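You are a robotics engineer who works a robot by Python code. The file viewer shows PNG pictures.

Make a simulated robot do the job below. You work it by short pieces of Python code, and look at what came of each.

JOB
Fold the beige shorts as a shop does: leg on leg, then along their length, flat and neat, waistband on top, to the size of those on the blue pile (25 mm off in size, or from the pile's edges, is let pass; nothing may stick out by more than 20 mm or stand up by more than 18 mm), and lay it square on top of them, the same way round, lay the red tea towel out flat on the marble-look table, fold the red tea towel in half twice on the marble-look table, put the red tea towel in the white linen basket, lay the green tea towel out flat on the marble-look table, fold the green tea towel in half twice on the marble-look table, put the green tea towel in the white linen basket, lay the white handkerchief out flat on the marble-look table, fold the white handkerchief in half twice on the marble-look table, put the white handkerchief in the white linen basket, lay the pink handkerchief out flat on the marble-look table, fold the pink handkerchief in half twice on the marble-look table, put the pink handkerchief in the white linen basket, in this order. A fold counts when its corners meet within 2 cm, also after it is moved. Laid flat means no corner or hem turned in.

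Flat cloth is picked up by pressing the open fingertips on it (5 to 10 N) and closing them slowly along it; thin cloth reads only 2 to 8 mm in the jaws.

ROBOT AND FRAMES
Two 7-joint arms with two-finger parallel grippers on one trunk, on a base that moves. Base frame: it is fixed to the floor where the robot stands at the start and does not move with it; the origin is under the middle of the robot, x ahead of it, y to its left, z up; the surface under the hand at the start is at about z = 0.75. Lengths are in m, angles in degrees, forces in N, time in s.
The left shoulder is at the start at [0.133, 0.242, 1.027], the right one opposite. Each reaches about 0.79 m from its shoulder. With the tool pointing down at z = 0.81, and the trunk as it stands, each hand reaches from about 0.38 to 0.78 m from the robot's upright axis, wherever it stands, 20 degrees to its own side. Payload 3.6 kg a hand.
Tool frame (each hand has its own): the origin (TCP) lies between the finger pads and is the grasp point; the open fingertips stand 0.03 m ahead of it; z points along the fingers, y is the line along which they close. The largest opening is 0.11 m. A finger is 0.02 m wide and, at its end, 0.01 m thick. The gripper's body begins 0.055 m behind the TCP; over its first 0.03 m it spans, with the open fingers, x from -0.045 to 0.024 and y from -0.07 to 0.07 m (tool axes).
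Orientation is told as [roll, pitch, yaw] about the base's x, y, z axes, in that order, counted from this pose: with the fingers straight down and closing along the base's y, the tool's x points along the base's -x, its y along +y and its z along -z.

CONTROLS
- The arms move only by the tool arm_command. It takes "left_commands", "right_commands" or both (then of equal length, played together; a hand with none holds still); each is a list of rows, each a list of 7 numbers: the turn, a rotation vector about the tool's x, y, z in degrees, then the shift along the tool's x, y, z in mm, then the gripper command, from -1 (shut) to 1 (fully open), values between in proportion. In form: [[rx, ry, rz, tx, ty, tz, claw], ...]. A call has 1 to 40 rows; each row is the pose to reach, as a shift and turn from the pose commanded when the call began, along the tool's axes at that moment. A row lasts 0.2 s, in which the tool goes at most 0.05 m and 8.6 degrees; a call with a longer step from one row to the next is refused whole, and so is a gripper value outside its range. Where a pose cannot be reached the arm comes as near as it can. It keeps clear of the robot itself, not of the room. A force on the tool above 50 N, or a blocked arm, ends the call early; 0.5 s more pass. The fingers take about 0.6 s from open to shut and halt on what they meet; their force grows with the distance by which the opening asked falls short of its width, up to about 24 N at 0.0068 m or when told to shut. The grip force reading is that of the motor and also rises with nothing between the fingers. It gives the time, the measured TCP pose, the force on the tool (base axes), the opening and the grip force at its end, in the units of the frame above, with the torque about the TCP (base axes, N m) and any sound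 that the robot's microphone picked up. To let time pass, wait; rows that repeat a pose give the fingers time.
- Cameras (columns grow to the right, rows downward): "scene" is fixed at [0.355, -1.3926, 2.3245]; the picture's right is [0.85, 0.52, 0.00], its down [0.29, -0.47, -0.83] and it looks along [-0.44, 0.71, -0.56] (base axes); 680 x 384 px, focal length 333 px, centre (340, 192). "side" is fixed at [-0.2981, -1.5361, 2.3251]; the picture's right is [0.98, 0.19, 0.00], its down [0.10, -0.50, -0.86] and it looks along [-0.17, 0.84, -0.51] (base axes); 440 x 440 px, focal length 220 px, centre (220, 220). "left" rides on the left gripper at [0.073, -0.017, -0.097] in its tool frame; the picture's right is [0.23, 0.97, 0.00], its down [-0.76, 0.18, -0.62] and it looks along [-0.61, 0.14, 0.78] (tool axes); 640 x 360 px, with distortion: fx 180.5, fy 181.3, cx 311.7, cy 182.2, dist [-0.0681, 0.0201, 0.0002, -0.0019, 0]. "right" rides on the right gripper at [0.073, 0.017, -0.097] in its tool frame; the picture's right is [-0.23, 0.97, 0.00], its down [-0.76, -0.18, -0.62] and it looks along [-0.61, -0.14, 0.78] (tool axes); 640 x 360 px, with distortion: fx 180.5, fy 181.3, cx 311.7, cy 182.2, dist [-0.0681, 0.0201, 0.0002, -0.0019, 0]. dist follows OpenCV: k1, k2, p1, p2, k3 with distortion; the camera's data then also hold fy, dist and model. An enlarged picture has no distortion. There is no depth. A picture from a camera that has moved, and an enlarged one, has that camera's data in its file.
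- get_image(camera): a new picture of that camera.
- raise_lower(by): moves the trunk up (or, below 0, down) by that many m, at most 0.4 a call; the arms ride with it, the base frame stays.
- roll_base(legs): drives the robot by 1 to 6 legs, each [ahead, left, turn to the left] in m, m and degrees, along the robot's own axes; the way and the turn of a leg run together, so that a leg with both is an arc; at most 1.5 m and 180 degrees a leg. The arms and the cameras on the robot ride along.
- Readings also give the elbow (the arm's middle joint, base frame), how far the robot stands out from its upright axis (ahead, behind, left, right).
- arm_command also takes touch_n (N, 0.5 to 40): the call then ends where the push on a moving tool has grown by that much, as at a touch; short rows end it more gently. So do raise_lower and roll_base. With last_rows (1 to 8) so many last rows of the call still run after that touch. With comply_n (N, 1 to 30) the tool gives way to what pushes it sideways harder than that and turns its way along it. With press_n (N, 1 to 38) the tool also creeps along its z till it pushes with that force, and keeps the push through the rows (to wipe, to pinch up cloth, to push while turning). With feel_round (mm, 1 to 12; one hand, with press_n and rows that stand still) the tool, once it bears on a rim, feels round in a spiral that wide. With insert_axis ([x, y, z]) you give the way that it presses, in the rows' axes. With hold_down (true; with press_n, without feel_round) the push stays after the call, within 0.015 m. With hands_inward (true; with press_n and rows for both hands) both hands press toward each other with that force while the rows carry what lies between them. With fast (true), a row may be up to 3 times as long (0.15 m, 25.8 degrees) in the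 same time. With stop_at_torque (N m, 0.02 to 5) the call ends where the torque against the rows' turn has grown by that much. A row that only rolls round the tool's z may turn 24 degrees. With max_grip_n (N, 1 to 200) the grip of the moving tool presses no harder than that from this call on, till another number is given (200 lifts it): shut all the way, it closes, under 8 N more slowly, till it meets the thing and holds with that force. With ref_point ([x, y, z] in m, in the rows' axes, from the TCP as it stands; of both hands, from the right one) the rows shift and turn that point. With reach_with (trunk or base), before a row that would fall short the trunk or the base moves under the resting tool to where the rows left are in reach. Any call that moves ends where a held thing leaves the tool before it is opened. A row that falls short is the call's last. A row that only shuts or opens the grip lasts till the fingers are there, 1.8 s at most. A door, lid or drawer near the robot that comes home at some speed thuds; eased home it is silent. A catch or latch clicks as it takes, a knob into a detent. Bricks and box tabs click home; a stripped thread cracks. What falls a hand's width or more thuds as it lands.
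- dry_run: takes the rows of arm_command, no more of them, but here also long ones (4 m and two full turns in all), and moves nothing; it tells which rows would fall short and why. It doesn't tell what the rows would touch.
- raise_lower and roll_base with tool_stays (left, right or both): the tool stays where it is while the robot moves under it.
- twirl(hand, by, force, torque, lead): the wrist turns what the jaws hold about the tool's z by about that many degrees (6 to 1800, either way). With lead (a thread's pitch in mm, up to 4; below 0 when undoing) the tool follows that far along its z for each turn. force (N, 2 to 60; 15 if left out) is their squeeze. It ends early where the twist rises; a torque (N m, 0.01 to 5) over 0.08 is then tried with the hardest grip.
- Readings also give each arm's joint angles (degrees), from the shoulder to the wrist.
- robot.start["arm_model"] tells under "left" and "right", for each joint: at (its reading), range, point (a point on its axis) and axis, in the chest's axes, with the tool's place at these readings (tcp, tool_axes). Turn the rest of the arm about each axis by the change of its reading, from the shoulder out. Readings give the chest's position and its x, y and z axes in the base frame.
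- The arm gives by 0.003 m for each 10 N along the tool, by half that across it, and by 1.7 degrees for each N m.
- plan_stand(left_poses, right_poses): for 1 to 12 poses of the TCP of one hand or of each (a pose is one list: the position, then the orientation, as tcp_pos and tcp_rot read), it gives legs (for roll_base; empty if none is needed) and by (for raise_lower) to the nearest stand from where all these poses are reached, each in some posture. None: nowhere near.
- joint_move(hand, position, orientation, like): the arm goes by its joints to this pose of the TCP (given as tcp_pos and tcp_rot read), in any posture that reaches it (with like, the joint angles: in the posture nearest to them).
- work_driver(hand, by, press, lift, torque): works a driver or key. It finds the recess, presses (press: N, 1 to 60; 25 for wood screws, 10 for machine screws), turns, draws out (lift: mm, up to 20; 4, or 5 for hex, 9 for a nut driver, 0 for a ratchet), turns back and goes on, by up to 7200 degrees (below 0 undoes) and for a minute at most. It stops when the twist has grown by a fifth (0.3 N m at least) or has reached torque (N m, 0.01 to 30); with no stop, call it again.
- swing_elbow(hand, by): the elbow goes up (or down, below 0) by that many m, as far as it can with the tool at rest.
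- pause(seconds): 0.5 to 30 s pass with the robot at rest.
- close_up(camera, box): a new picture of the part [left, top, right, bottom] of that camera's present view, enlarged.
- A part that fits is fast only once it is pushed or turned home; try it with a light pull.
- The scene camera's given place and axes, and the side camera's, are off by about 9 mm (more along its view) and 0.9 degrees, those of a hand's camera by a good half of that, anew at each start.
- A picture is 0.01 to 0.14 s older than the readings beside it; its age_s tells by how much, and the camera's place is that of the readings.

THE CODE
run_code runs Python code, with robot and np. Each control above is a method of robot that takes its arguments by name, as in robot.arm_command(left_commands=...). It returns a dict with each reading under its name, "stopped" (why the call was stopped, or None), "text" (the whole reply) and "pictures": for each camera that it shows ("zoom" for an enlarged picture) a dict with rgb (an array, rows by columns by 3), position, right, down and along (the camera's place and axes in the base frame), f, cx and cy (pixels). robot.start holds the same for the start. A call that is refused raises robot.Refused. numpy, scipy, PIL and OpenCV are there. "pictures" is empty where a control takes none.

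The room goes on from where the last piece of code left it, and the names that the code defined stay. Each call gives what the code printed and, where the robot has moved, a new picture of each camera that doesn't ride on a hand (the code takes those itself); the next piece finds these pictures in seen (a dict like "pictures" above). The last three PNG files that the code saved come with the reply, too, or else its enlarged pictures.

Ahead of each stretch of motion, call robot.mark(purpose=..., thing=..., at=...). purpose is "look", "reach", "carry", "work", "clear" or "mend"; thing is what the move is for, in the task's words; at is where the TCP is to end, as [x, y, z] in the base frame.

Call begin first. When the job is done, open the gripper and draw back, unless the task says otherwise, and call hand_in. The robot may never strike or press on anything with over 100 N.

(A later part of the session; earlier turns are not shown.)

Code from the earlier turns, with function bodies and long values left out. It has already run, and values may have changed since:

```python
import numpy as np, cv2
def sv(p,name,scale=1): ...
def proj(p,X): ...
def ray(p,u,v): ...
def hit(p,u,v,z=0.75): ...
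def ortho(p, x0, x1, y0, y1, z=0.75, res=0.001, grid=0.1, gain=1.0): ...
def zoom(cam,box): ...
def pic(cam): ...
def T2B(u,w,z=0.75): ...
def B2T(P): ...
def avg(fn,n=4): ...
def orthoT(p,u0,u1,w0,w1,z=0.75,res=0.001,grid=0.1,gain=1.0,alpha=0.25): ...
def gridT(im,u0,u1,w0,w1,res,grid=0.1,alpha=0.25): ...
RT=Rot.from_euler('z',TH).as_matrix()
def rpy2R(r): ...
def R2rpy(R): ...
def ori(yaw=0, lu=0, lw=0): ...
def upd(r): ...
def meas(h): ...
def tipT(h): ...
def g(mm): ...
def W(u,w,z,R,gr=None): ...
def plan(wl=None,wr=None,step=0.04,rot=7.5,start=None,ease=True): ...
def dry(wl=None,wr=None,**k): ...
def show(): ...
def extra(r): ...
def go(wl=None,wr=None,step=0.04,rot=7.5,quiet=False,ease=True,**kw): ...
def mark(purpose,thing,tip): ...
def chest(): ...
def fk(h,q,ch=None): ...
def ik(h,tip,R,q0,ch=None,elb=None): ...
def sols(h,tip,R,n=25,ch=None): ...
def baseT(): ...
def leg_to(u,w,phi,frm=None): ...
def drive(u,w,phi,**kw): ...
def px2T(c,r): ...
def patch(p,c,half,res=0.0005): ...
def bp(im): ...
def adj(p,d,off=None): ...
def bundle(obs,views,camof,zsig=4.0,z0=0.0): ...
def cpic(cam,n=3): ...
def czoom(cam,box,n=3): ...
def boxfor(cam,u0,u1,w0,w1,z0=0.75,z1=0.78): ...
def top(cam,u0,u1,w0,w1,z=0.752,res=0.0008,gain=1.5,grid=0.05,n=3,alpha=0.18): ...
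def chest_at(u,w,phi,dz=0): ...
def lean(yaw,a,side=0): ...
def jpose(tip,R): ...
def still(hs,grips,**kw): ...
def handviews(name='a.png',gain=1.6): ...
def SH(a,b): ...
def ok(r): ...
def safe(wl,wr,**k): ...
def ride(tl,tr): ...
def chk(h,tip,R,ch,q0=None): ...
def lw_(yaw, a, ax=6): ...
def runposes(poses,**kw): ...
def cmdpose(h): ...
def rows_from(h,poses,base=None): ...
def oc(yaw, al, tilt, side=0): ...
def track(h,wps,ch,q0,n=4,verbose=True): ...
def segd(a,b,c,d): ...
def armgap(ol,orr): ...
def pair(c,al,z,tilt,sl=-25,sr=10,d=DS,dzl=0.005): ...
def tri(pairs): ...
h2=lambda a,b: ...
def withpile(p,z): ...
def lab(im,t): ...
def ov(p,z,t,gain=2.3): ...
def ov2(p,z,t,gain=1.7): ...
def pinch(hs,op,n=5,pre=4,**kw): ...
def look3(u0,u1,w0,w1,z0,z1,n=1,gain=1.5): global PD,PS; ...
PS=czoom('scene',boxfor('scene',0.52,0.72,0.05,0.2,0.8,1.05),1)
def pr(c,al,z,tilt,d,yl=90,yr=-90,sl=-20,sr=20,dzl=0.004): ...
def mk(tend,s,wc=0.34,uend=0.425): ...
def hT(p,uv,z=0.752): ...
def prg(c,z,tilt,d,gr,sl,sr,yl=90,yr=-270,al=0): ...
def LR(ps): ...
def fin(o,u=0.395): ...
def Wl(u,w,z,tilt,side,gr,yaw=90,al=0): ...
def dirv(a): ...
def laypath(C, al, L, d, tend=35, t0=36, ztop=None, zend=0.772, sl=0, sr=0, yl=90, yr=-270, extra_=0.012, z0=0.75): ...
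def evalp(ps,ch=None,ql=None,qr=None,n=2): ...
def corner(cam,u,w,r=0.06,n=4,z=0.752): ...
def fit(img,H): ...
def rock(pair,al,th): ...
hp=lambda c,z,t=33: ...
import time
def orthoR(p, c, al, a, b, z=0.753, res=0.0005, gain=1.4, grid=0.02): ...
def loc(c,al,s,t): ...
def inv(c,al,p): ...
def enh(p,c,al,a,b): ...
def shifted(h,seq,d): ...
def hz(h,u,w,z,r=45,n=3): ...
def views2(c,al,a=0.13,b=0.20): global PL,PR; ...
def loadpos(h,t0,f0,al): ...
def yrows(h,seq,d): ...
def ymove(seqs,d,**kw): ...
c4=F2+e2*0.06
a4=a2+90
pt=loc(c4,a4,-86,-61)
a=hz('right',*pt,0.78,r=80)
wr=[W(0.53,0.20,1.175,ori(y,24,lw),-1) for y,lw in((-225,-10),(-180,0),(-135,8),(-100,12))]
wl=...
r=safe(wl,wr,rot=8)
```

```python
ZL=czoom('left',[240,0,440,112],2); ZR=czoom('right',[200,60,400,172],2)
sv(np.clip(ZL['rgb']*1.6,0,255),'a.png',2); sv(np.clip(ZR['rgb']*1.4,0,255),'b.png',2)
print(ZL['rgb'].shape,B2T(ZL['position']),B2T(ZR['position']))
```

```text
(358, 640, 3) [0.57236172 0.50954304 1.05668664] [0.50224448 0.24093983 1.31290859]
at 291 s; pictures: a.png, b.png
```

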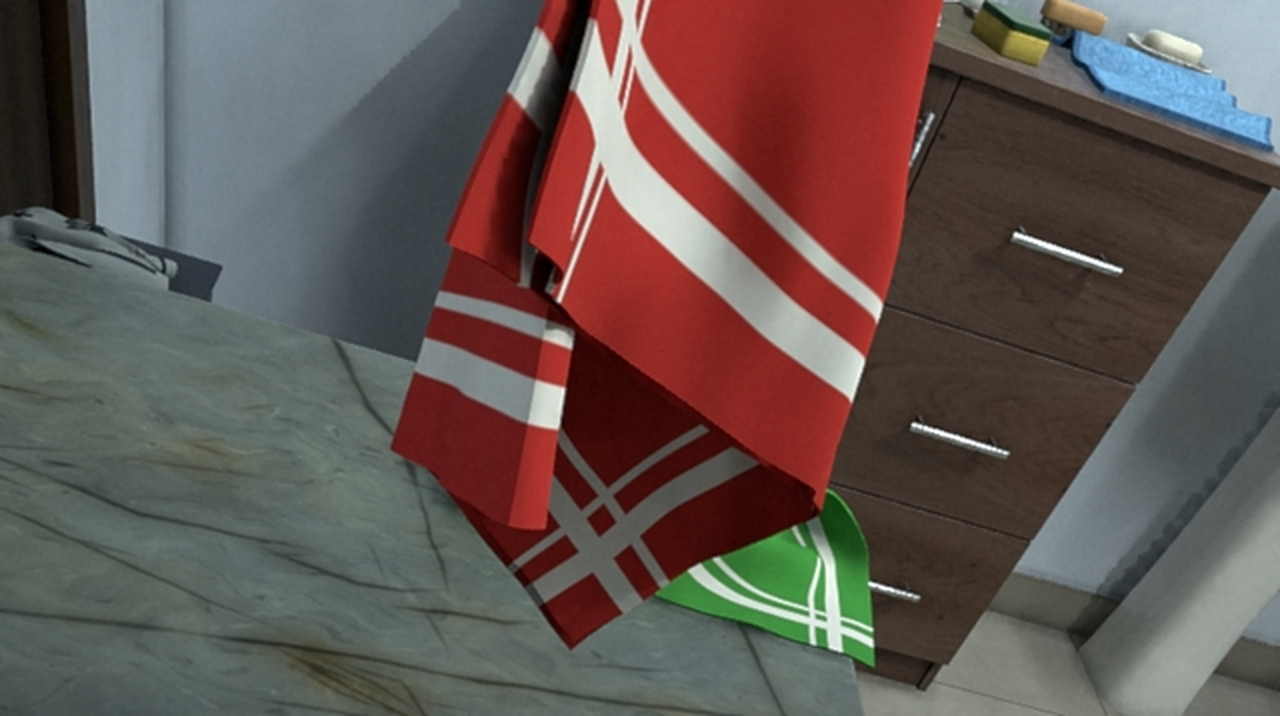

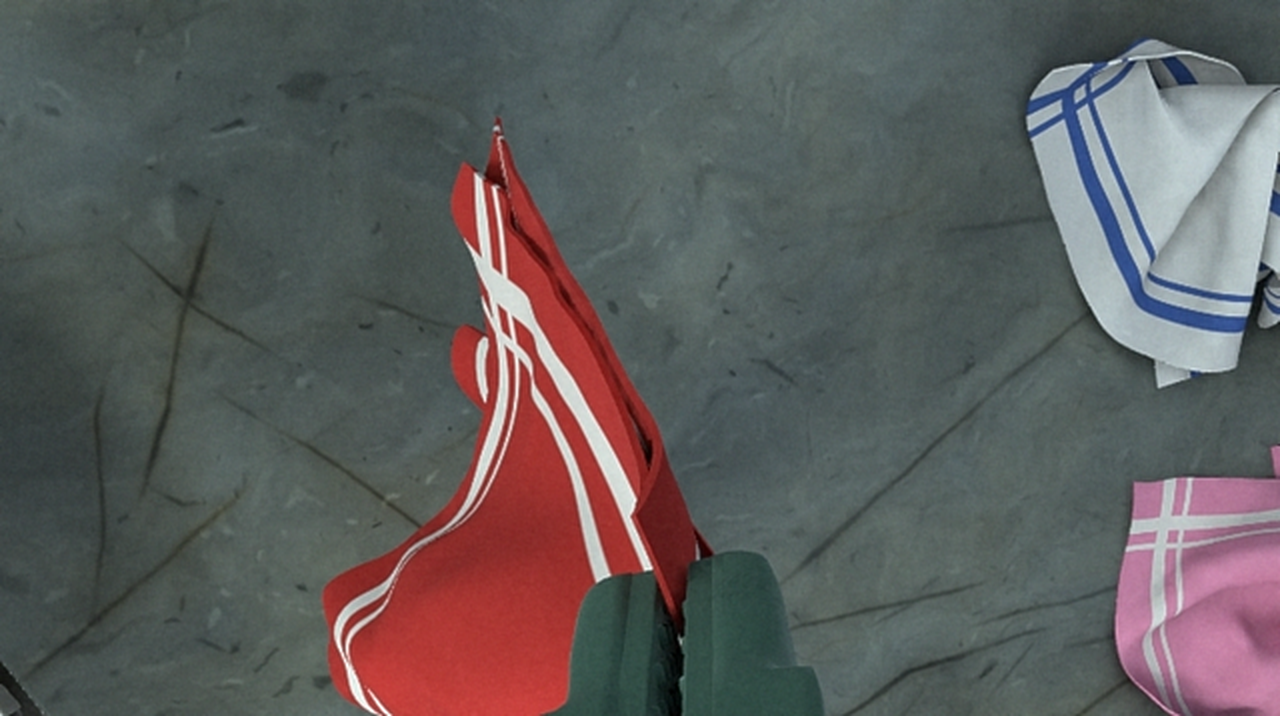

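```python
print('B corner',tri([(ZL,h2(450,243)),(ZR,h2(498,118))]))
print('T corner',tri([(ZL,h2(530,243)),(ZR,h2(465,163))]))
print('tube end',tri([(ZL,h2(535,528)),(ZR,h2(462,330))]))
print('tube stripe',tri([(ZL,h2(550,407)),(ZR,h2(482,345))]))
def ray_at(p,uv,zs):
    return [np.round(B2T(hit(p,*h2(*uv),z)),3) for z in zs]
print(ray_at(ZL,(545,407),(0.93,0.92,0.91,0.90)))
print(ray_at(ZL,(392,450),(0.90,0.89,0.88,0.87,0.86)))
print('outer edge from scene/side',tri([(PS,h2(696,574)),(PD,h2(524,638))]), tri([(PS,h2(696,574)),(ZL,h2(392,450))]))
```

```text
B corner (array([0.5746, 0.2878, 0.991 ]), array([0.7, 0.7]))
T corner (array([0.5614, 0.282 , 0.9927]), array([0.8, 0.8]))
tube end (array([0.5457, 0.2499, 0.9327]), array([3.2, 3.2]))
tube stripe (array([0.5477, 0.243 , 0.955 ]), array([1.6, 1.6]))
[array([0.541, 0.179, 0.93 ]), array([0.539, 0.153, 0.92 ]), array([0.536, 0.127, 0.91 ]), array([0.534, 0.101, 0.9  ])]
[array([0.581, 0.161, 0.9  ]), array([0.581, 0.139, 0.89 ]), array([0.582, 0.116, 0.88 ]), array([0.582, 0.094, 0.87 ]), array([0.583, 0.072, 0.86 ])]
outer edge from scene/side (array([0.5813, 0.134 , 0.8607]), array([0.4, 0.4])) (array([0.5776, 0.1167, 0.8784]), array([4.5, 4.5]))
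at 291 s; pictures: none, as the robot has not moved
```

```python
Rg=oc(90,15,0,-76); ax=RT.T@Rg[:,2]; G0=np.array([0.5465,0.246,0.948]); print(ax)
mark('mend','red tea towel: take the first fold by its other end',tuple(G0))
r=safe([W(*(G0-ax*0.08),Rg,g(28)),W(*(G0-ax*0.022),Rg,g(26))],None,step=0.03)
ZL2=czoom('left',[210,40,410,152+20],1); ZR=czoom('right',[200,60,400,172],1)
sv(np.clip(ZL2['rgb']*1.6,0,255),'a.png',2); sv(np.clip(ZR['rgb']*1.4,0,255),'b.png',2)
```

```text
[ 0.25113101 -0.9372337  -0.2419219 ]
dry 7 rows: every row is in reach
  >> left joints allow a turn about the tool's z of: [130.0, -210.0]
left tip [0.5406 0.267  0.9533] rot [1.0, 76.1, 125.7] F [1.7, 0.1, -1.5] w 0.0277 gf 0.1 elb [0.314 0.697 0.939] q [88.2, 27.1, -64.8, 91.9, -87.5, 39.3, -40.4]
right tip [0.5301 0.2    1.1748] rot [22.6, 15.4, -77.0] F [0.1, 0.1, -0.6] w 0.0022 gf 24.1 elb [ 0.255 -0.014  1.226] q [151.4, 25.5, -94.1, 67.6, -104.6, 112.2, -70.5]
t 292.5 base [-0.094  0.338] 0.0 chest [0.02  0.336 1.033] stopped None
at 293 s; pictures: scene, side, a.png, b.png
```

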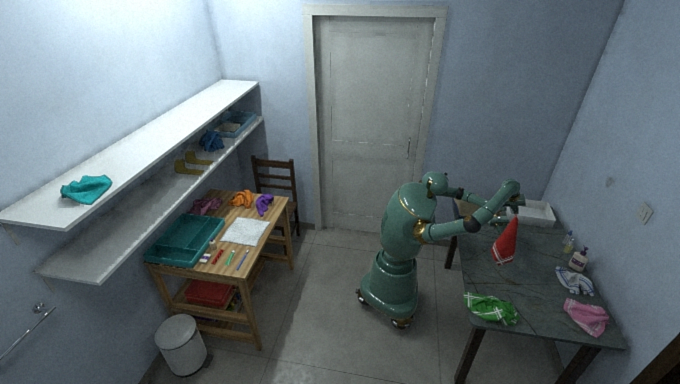

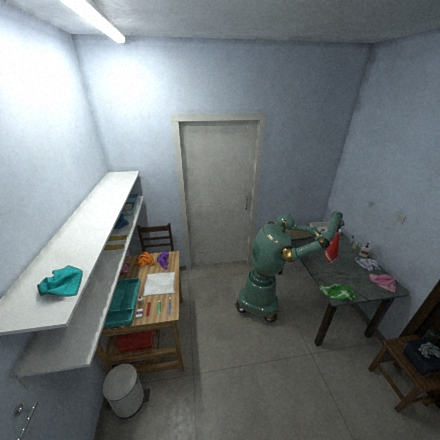

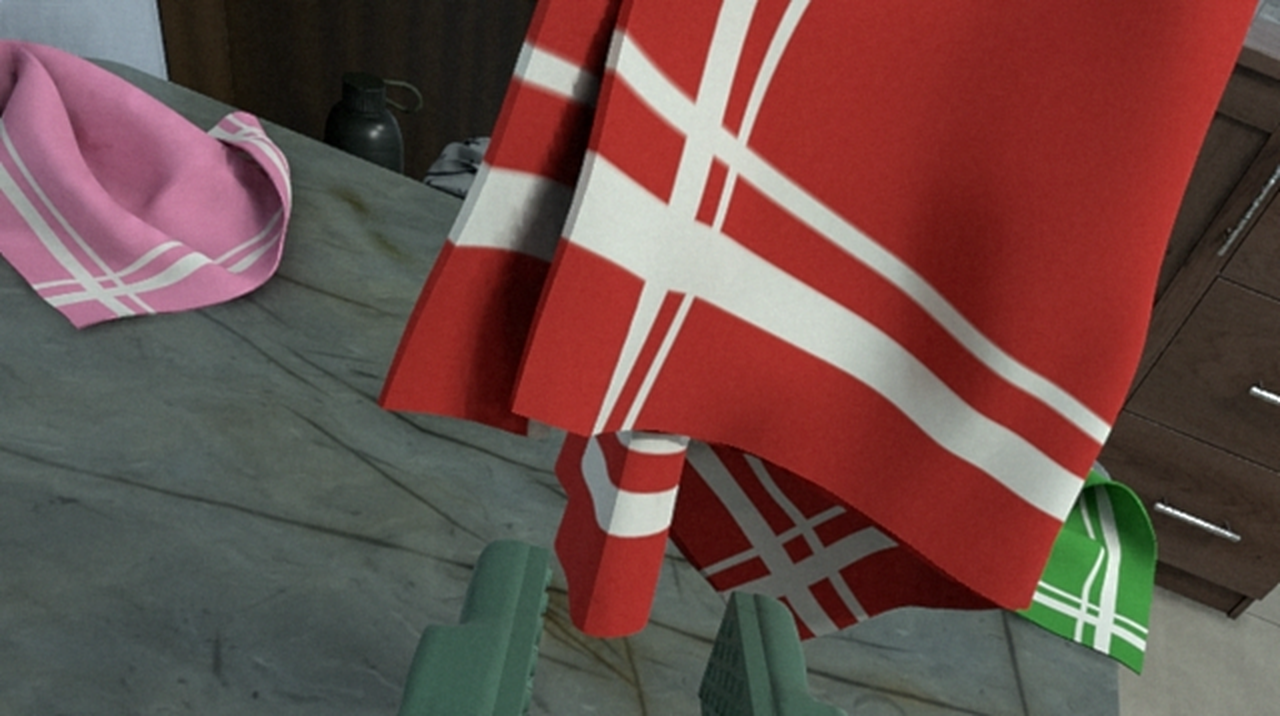

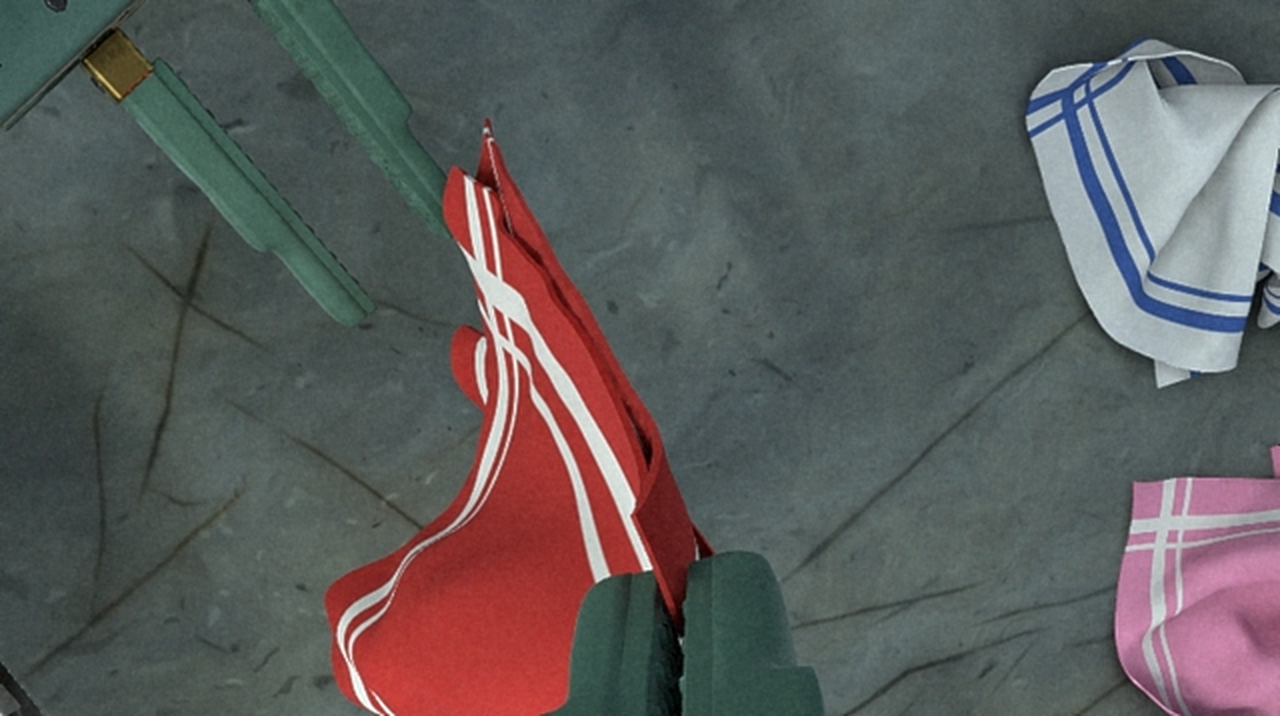

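```python
A1,_=tri([(ZL,h2(530,528)),(ZL2,h2(612,637))]); A2,_2=tri([(ZL,h2(546,407)),(ZL2,h2(642,514))]); print(A1,_,A2,_2)
print(tri([(ZL2,h2(612,637)),(ZR,h2(465,328))]),tri([(ZL2,h2(642,514)),(ZR,h2(484,340))]))
def intool(h,X):
    p,R=meas(h); return np.round(R.T@(T2B(*X)-(p+0.03*R[:,2]))*1000,1)
print(intool('left',A1),intool('left',A2))
```

```text
[0.5427 0.2398 0.927 ] [0.2 0.2] [0.5456 0.2286 0.949 ] [0.1 0.1]
(array([0.5455, 0.2493, 0.9368]), array([3.8, 3.8])) (array([0.5467, 0.2435, 0.9605]), array([3., 3.]))
[-19.1   4.7  32.3] [ 5.   4.9 38.3]
at 293 s; pictures: none, as the robot has not moved
```

```python
cA=np.array([(530,243),(556,300),(640,368),(720,428),(790,478),(822,500)],float)
from scipy.interpolate import interp1d
f=interp1d(np.arange(len(cA)),cA,axis=0)
for uv in ((600,434),(690,437),(760,457),(850,502),(940,560),(1028,607)):
    best=min(((tri([(ZL,h2(*f(x))),(ZL2,h2(*uv))])) for x in np.linspace(0,len(cA)-1,200)),key=lambda r:r[1].sum())
    print(uv,best,intool('left',best[0]))
```

```text
(600, 434) (array([0.552 , 0.2526, 0.9774]), array([0., 0.])) [27.5 -7.3 10.5]
(690, 437) (array([0.5419, 0.2252, 0.9659]), array([0.1, 0.1])) [22.   9.4 36.5]
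(760, 457) (array([0.5292, 0.2073, 0.9566]), array([0.1, 0.1])) [16.3 26.2 52.4]
(850, 502) (array([0.5077, 0.1915, 0.9455]), array([0., 0.])) [ 7.7 50.9 64.7]
(940, 560) (array([0.4821, 0.184 , 0.936 ]), array([0.1, 0.1])) [-1.4 77.6 67.7]
(1028, 607) (array([0.4534, 0.1694, 0.924 ]), array([0., 0.])) [-11.5 109.   77.2]
at 293 s; pictures: none, as the robot has not moved
```

```python
p,R=meas('left'); tip=p+0.03*R[:,2]
r=go([(tip+R@np.array([-0.002,0.004,0.02]),R,g(26)),(tip+R@np.array([-0.002,0.0045,0.049]),R,g(26))],None,step=0.018,quiet=True)
r=still(['left'],[g(14),-1]); show()
ZL2=czoom('left',[210,40,410,152+20],1); ZR=czoom('right',[200,60,400,172],1)
sv(np.clip(ZL2['rgb']*1.6,0,255),'a.png',2); sv(np.clip(ZR['rgb']*1.4,0,255),'b.png',2)
```

```text
>> left joints allow a turn about the tool's z of: [130.0, -210.0]
  >> left_mean force: [1.94, 0.36, -1.76] | right_mean force: [0.08, 0.04, -0.7] | left joints allow a turn about the tool's z of: [130.0, -210.0]
left tip [0.5479 0.2198 0.9392] rot [1.7, 76.0, 126.4] F [1.9, 0.5, -1.6] w 0.0027 gf 23.9 elb [0.327 0.657 0.935] q [88.6, 19.4, -67.1, 85.5, -90.2, 36.7, -38.8]
right tip [0.5301 0.2    1.1748] rot [22.6, 15.4, -77.0] F [0.1, 0.0, -0.6] w 0.0022 gf 23.9 elb [ 0.255 -0.014  1.226] q [151.4, 25.5, -94.1, 67.6, -104.6, 112.2, -70.5]
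t 294.9 base [-0.094  0.338] 0.0 chest [0.02  0.336 1.033] stopped None
at 295 s; pictures: scene, side, a.png, b.png
```

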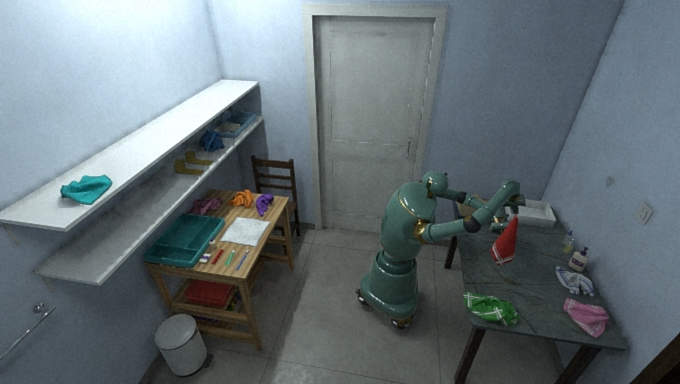

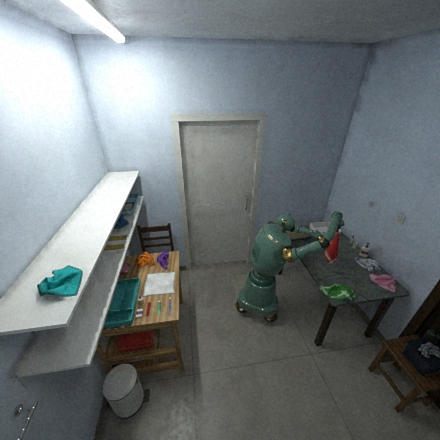

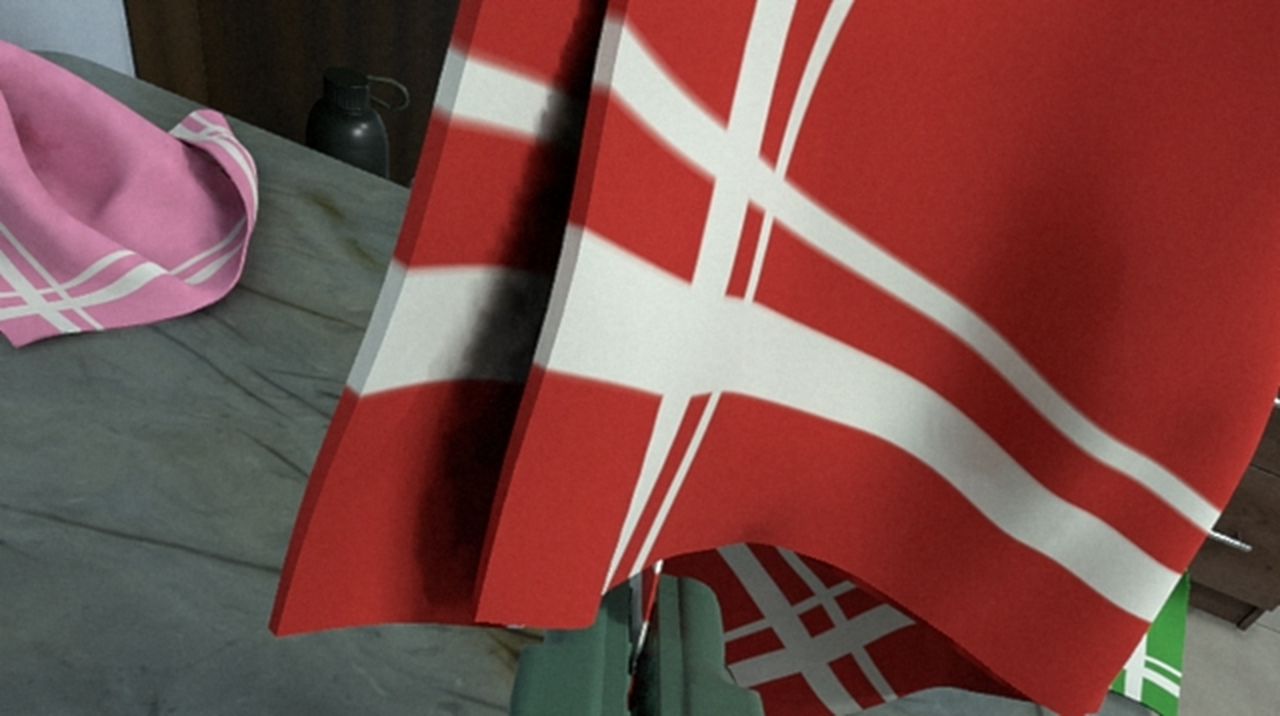

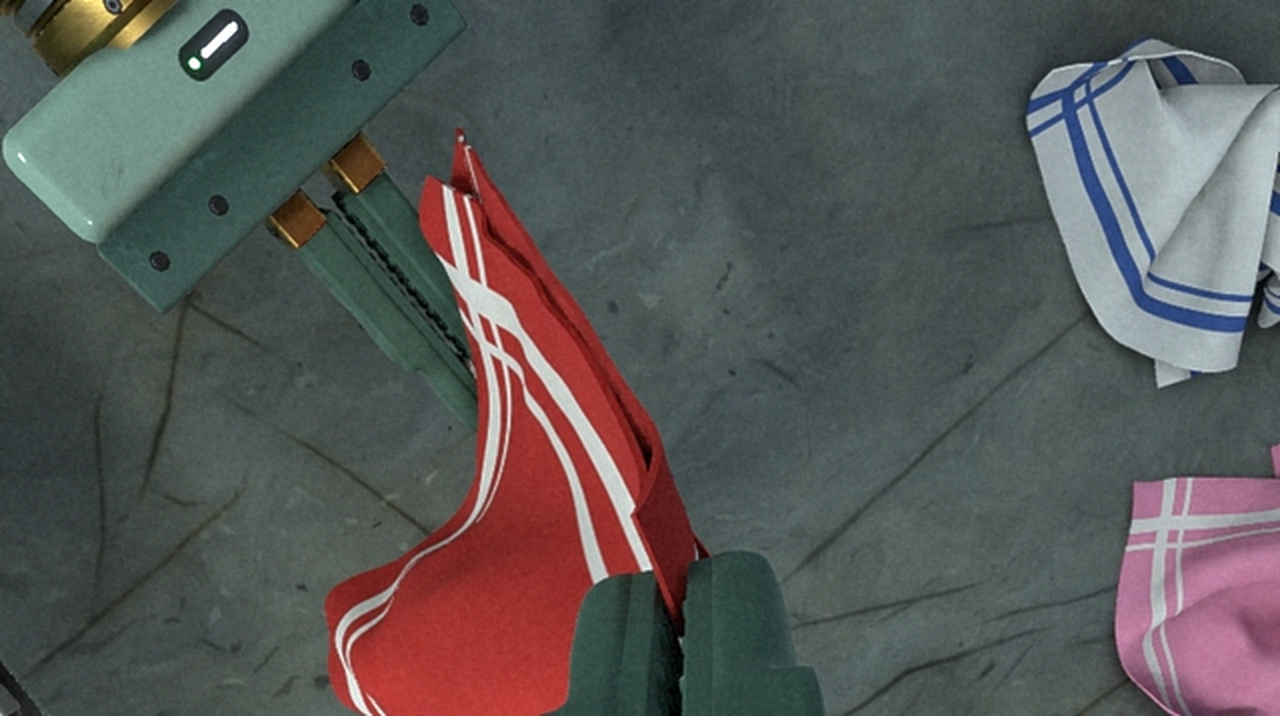

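```python
def spread(be,C,d=0.258,yrmax=25,tilt=33,slf=0,zt=0.99):
    yr=min(90+be,yrmax)-be
    wl=[W(0.565,0.285,0.955,oc(90,5,5,-62),-1),W(0.60,0.33,0.99,oc(90,-15,12,-42),-1),W(0.625,0.325,1.02,oc(90,-35,22,-18),-1)]
    wr=[W(0.51,0.18,1.165,ori(-70,20,8),-1),W(0.47,0.165,1.125,ori(-35,15,0),-1),W(0.445,0.165,1.07,ori(0,14,-10),-1)]
    a,b=prg(C,zt,tilt,d,-1,slf,0,yl=90,yr=yr,al=be); e=dirv(be); k=dict(yl=90,yr=yr,al=be)
    lay=[prg(C-e*0.02,0.966,tilt,d,-1,slf,0,**k),prg(C-e*0.06,0.943,tilt,d,-1,slf,0,**k),prg(C-e*0.125,0.88,tilt,d,-1,0,0,**k),prg(C-e*0.195,0.806,33,d,-1,0,0,**k),prg(C-e*0.229,0.770,33,d,-1,0,0,**k)]
    return wl+[a],wr+[b],lay
for be,C,ym in ((-50,(0.58,0.20),25),(-55,(0.57,0.20),25),(-50,(0.58,0.20),15),(-60,(0.56,0.20),25)):
    wl,wr,lay=spread(be,np.array(C),yrmax=ym,tilt=38); A,B=LR(lay)
    print(be,C,ym,[round(float(np.linalg.norm(a[0]-b[0])),3) for a,b in zip(wl,wr)],np.round(B2T(B[-1][0]),3)); r=dry(wl+A,wr+B)
```

```text
-50 (0.58, 0.2) 25 [0.241, 0.25, 0.246, 0.258] [0.334 0.293 0.77 ]
dry 28 rows: left hand would fall short: row 14, 15, 16, 17, 18, 19 (row 14: the arm is stretched; short by 0.005 m and 3.0 degrees; another posture of the arm reaches the last pose; with reach_with the robot looks for a place from which the rows are in reach)
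-55 (0.57, 0.2) 25 [0.241, 0.25, 0.246, 0.258] [0.333 0.314 0.77 ]
dry 28 rows: left hand would fall short: row 14, 15, 16, 17, 18, 19 (row 14: the arm is stretched; short by 0.007 m and 5.0 degrees; another posture of the arm reaches the last pose; with reach_with the robot looks for a place from which the rows are in reach)
-50 (0.58, 0.2) 15 [0.241, 0.25, 0.246, 0.258] [0.334 0.293 0.77 ]
dry 27 rows: left hand would fall short: row 14, 15, 16, 17, 18 (row 14: the arm is stretched; short by 0.005 m and 3.0 degrees; another posture of the arm reaches the last pose; with reach_with the robot looks for a place from which the rows are in reach)
-60 (0.56, 0.2) 25 [0.241, 0.25, 0.246, 0.258] [0.334 0.334 0.77 ]
dry 28 rows: left hand would fall short: row 14, 15, 16, 17, 18, 19 (row 14: the arm is stretched; short by 0.007 m and 5.0 degrees; another posture of the arm reaches the last pose; with reach_with the robot looks for a place from which the rows are in reach)
at 295 s; pictures: scene, side
```

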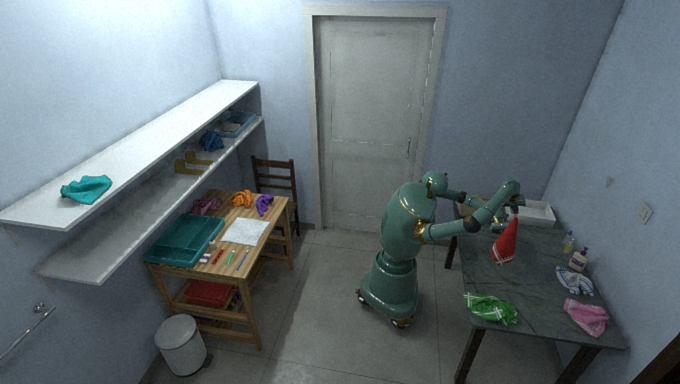

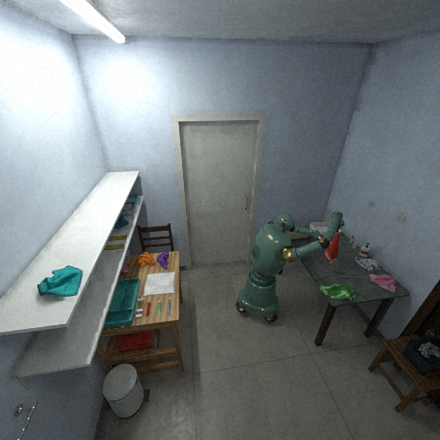

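```python
be=-50; Cn=np.array([0.588,0.25])
for ym in (40,32,25):
    wl,wr,lay=spread(be,Cn,yrmax=ym,tilt=45); A,B=LR(lay)
    r=dry(wl+A,wr+B)
    if ok(r): break
print(ym)
if ok(r):
    mark('mend','red tea towel: spread the first fold again',(*Cn,0.99))
    go(wl,wr,step=0.035)
    time.sleep(1.0)
    look3(0.42,0.78,0.08,0.45,0.75,1.0)
    PL=cpic('left',1); PR=cpic('right',1); sv(np.clip(np.vstack([PL['rgb'],PR['rgb']])*1.4,0,255),'c.png',2)
```

```text
dry 30 rows: left hand would fall short: row 14, 15 (row 14: the arm is stretched; short by 0.008 m and 6.0 degrees; another posture of the arm reaches the last pose; with reach_with the robot looks for a place from which the rows are in reach)
right hand would fall short: row 19, 20, 21 (row 19: joint 1, 7 at its end (1 is at the shoulder); short by 0.006 m and 3.0 degrees; another posture of the arm reaches the last pose; with reach_with the robot looks for a place from which the rows are in reach)
dry 29 rows: left hand would fall short: row 14, 15 (row 14: the arm is stretched; short by 0.009 m and 6.0 degrees; another posture of the arm reaches the last pose; with reach_with the robot looks for a place from which the rows are in reach)
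dry 29 rows: left hand would fall short: row 14, 15 (row 14: the arm is stretched; short by 0.005 m and 3.0 degrees; another posture of the arm reaches the last pose; with reach_with the robot looks for a place from which the rows are in reach)
25
at 295 s; pictures: scene, side
```

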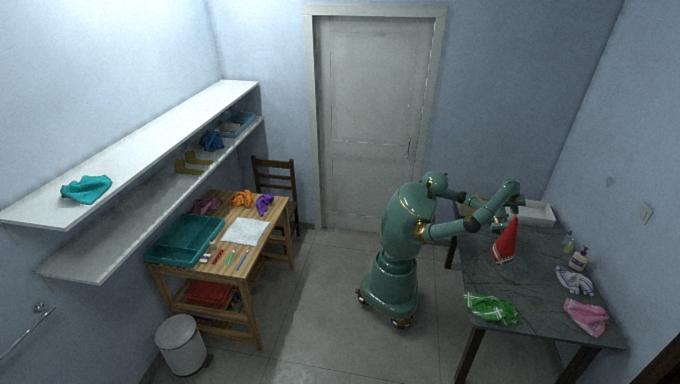

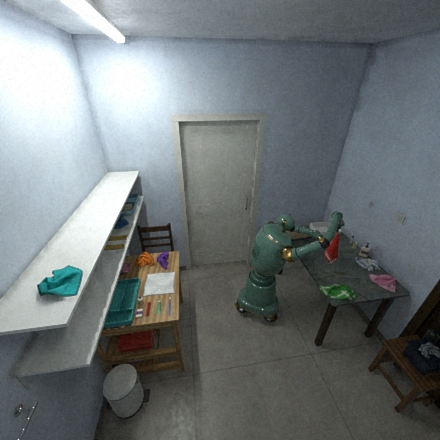

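```python
wl,wr,lay=spread(be,Cn,yrmax=32,tilt=44); A,B=LR(lay)
wl[:3]=[W(0.56,0.29,0.955,oc(90,5,5,-60),-1),W(0.58,0.34,0.985,oc(90,-15,18,-36),-1),W(0.615,0.345,1.0,oc(90,-35,34,-12),-1)]
wr[:3]=[W(0.51,0.185,1.165,ori(-70,20,8),-1),W(0.475,0.175,1.125,ori(-35,18,-4),-1),W(0.455,0.175,1.06,ori(0,20,-18),-1)]
print([round(float(np.linalg.norm(a[0]-b[0])),3) for a,b in zip(wl,wr)])
r=dry(wl+A,wr+B)
if ok(r):
    mark('mend','red tea towel: spread the first fold again',(*Cn,0.99))
    go(wl,wr,step=0.035)
    time.sleep(1.0)
    look3(0.42,0.78,0.08,0.45,0.75,1.0)
    PL=cpic('left',1); PR=cpic('right',1); sv(np.clip(np.vstack([PL['rgb'],PR['rgb']])*1.4,0,255),'c.png',2)
```

```text
[0.24, 0.241, 0.241, 0.258]
dry 29 rows: every row is in reach
  >> left joints allow a turn about the tool's z of: [40.0, -300.0] | right joints allow a turn about the tool's z of: [360.0, 0.0]
left tip [0.6869 0.3328 0.9954] rot [-43.9, -0.1, 60.1] F [0.6, 0.9, -0.7] w 0.0027 gf 23.8 elb [0.346 0.593 1.088] q [119.0, 8.2, -83.0, 44.1, -98.1, 71.2, -124.4]
right tip [0.488  0.1672 0.9904] rot [-43.5, -5.5, 53.9] F [0.2, 0.0, -0.8] w 0.0024 gf 24.2 elb [0.258 0.045 1.246] q [156.4, 13.5, -124.4, 103.5, -118.6, 108.7, -172.7]
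t 300.3 base [-0.094  0.338] 0.0 chest [0.021 0.336 1.033] stopped None
at 302 s; pictures: scene, side, a.png, b.png, c.png
```

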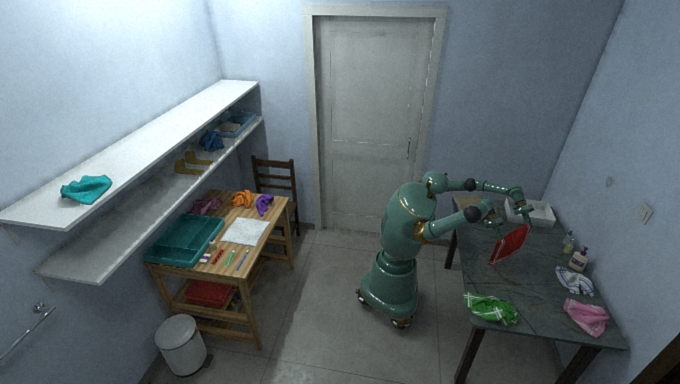

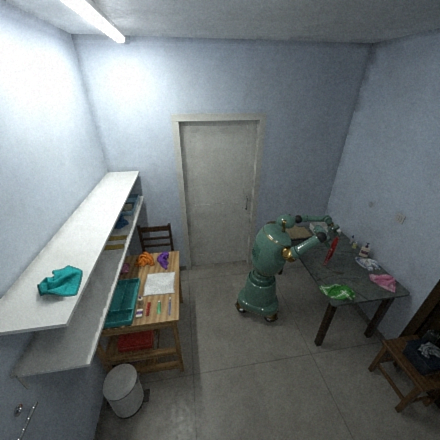

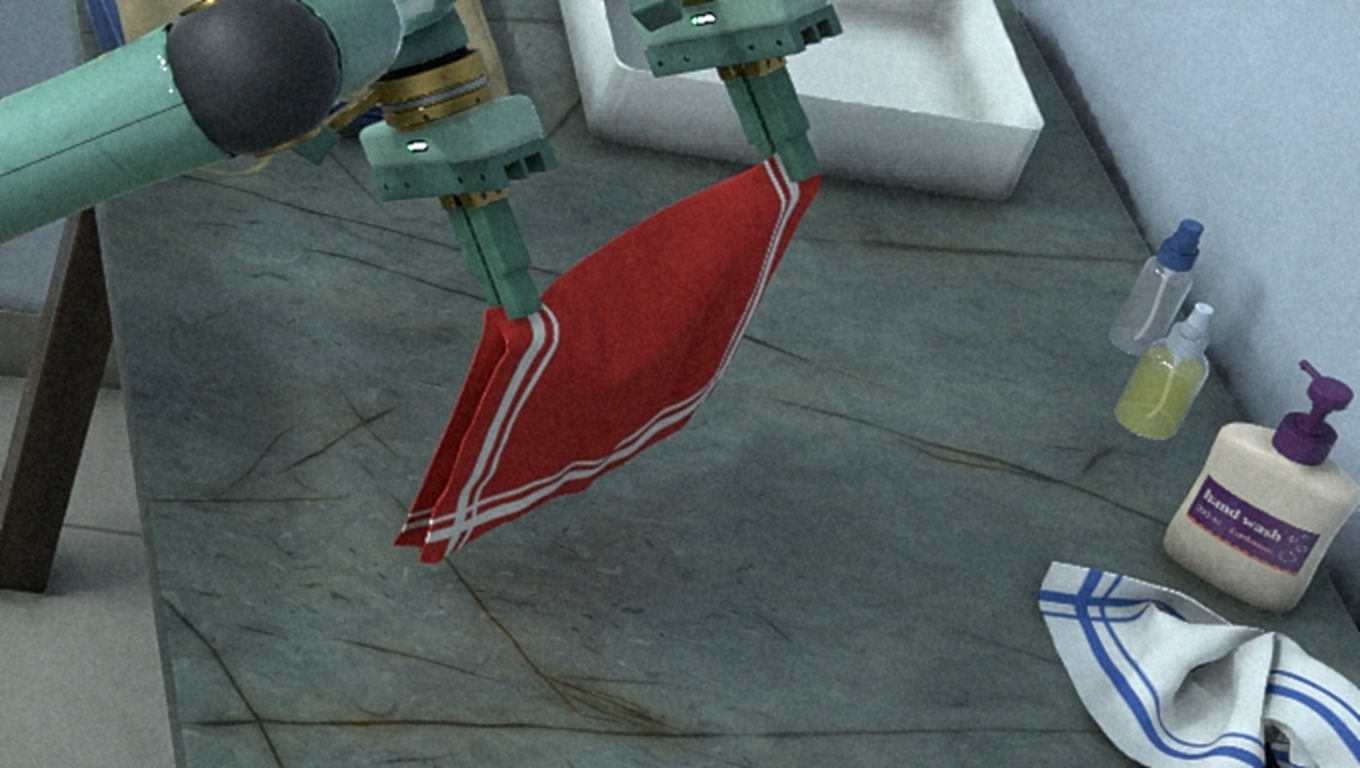

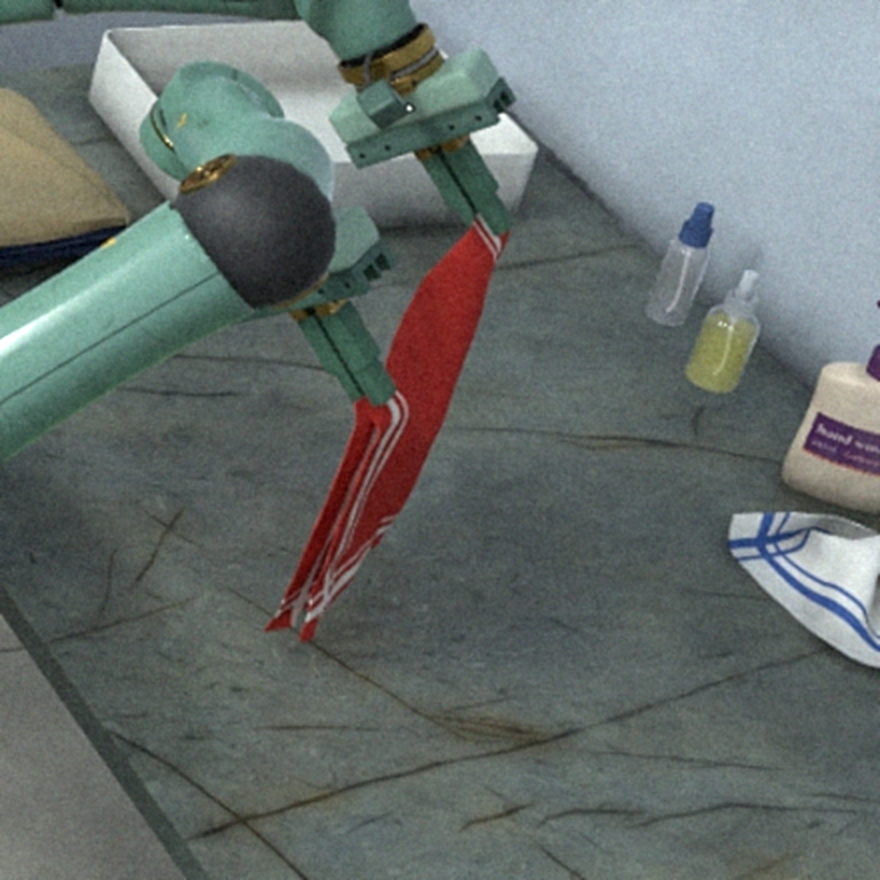

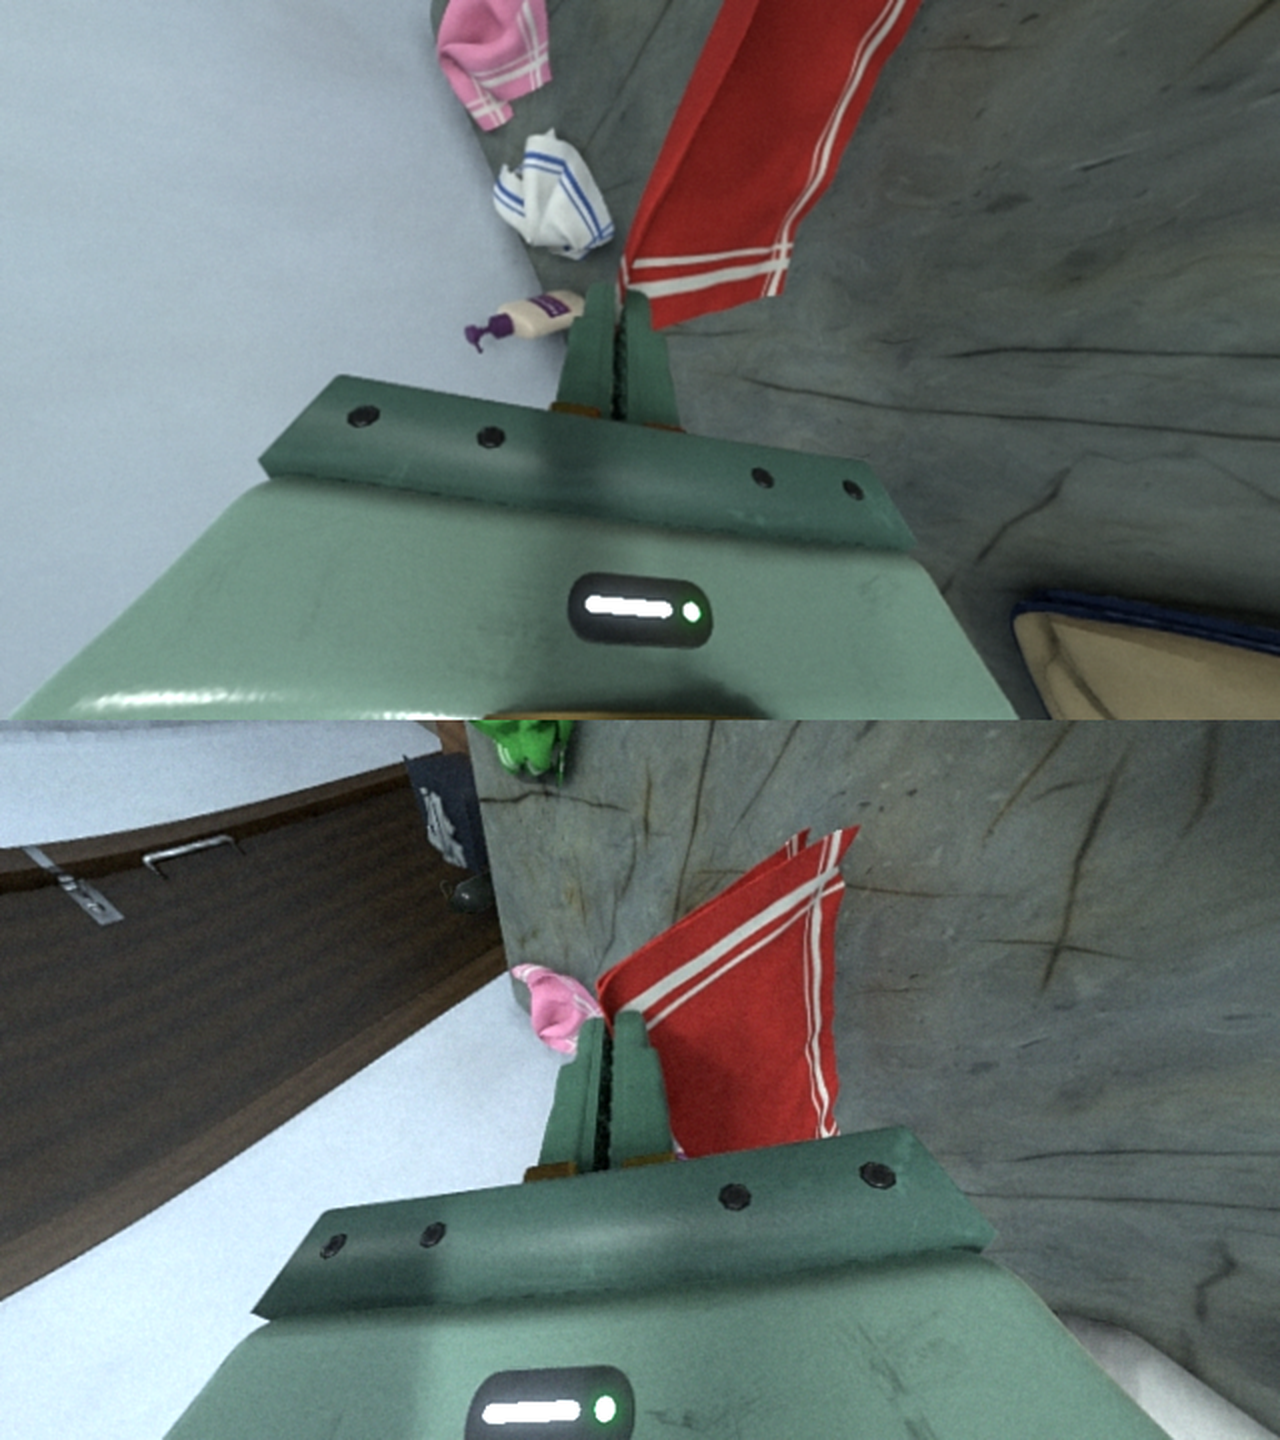

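```python
XB,rb=tri([(PS,h2(394,545)),(PD,h2(265,631)),(PR,h2(861,824-720))]); XT,rt=tri([(PS,h2(421,562)),(PD,h2(300,641)),(PR,h2(810,828-720))])
print(XB,rb,XT,rt,inv(XB[:2],be,XT))
e=dirv(be); kk=dict(yl=90,yr=32-be,al=be); dn=0.263
lay=[prg(Cn-e*0.006,0.972,44,dn,-1,0,0,**kk),prg(Cn-e*0.045,0.952,42,dn,-1,0,0,**kk),prg(Cn-e*0.115,0.888,38,dn,-1,0,0,**kk),prg(Cn-e*0.19,0.808,34,dn,-1,0,0,**kk),prg(Cn-e*0.226,0.769,33,dn,-1,0,0,**kk)]
r=safe(*LR(lay),step=0.028)
if r:
    Fn=Cn-e*0.226; c5=Fn+e*0.1; look3(0.3,0.75,0.1,0.58,0.75,0.8); sv(orthoR(PS,c5,be,0.15,0.2),'c.png',1.5)
```

```text
[0.4664 0.1746 0.7686] [0.9 0.3 1.1] [0.4769 0.15   0.7807] [1.2 1.  2.1] [25.6 -7.8]
dry 13 rows: every row is in reach
  >> left joints allow a turn about the tool's z of: [70.0, -310.0] | right joints allow a turn about the tool's z of: [330.0, -40.0]
left tip [0.5441 0.5077 0.7717] rot [-33.3, 0.1, 60.1] F [0.5, 0.6, 0.0] w 0.0027 gf 23.7 elb [0.259 0.799 0.997] q [101.0, 50.1, -92.7, 99.2, -111.2, 57.4, -105.8]
right tip [0.3405 0.3373 0.7682] rot [-32.7, -4.0, 53.5] F [0.3, -0.4, -0.4] w 0.0024 gf 24.0 elb [0.325 0.193 1.11 ] q [127.2, -13.6, -116.8, 105.5, -121.9, 105.9, -131.5]
t 304.8 base [-0.094  0.338] 0.0 chest [0.02  0.336 1.033] stopped None
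at 305 s; pictures: scene, side, a.png, b.png, c.png
```

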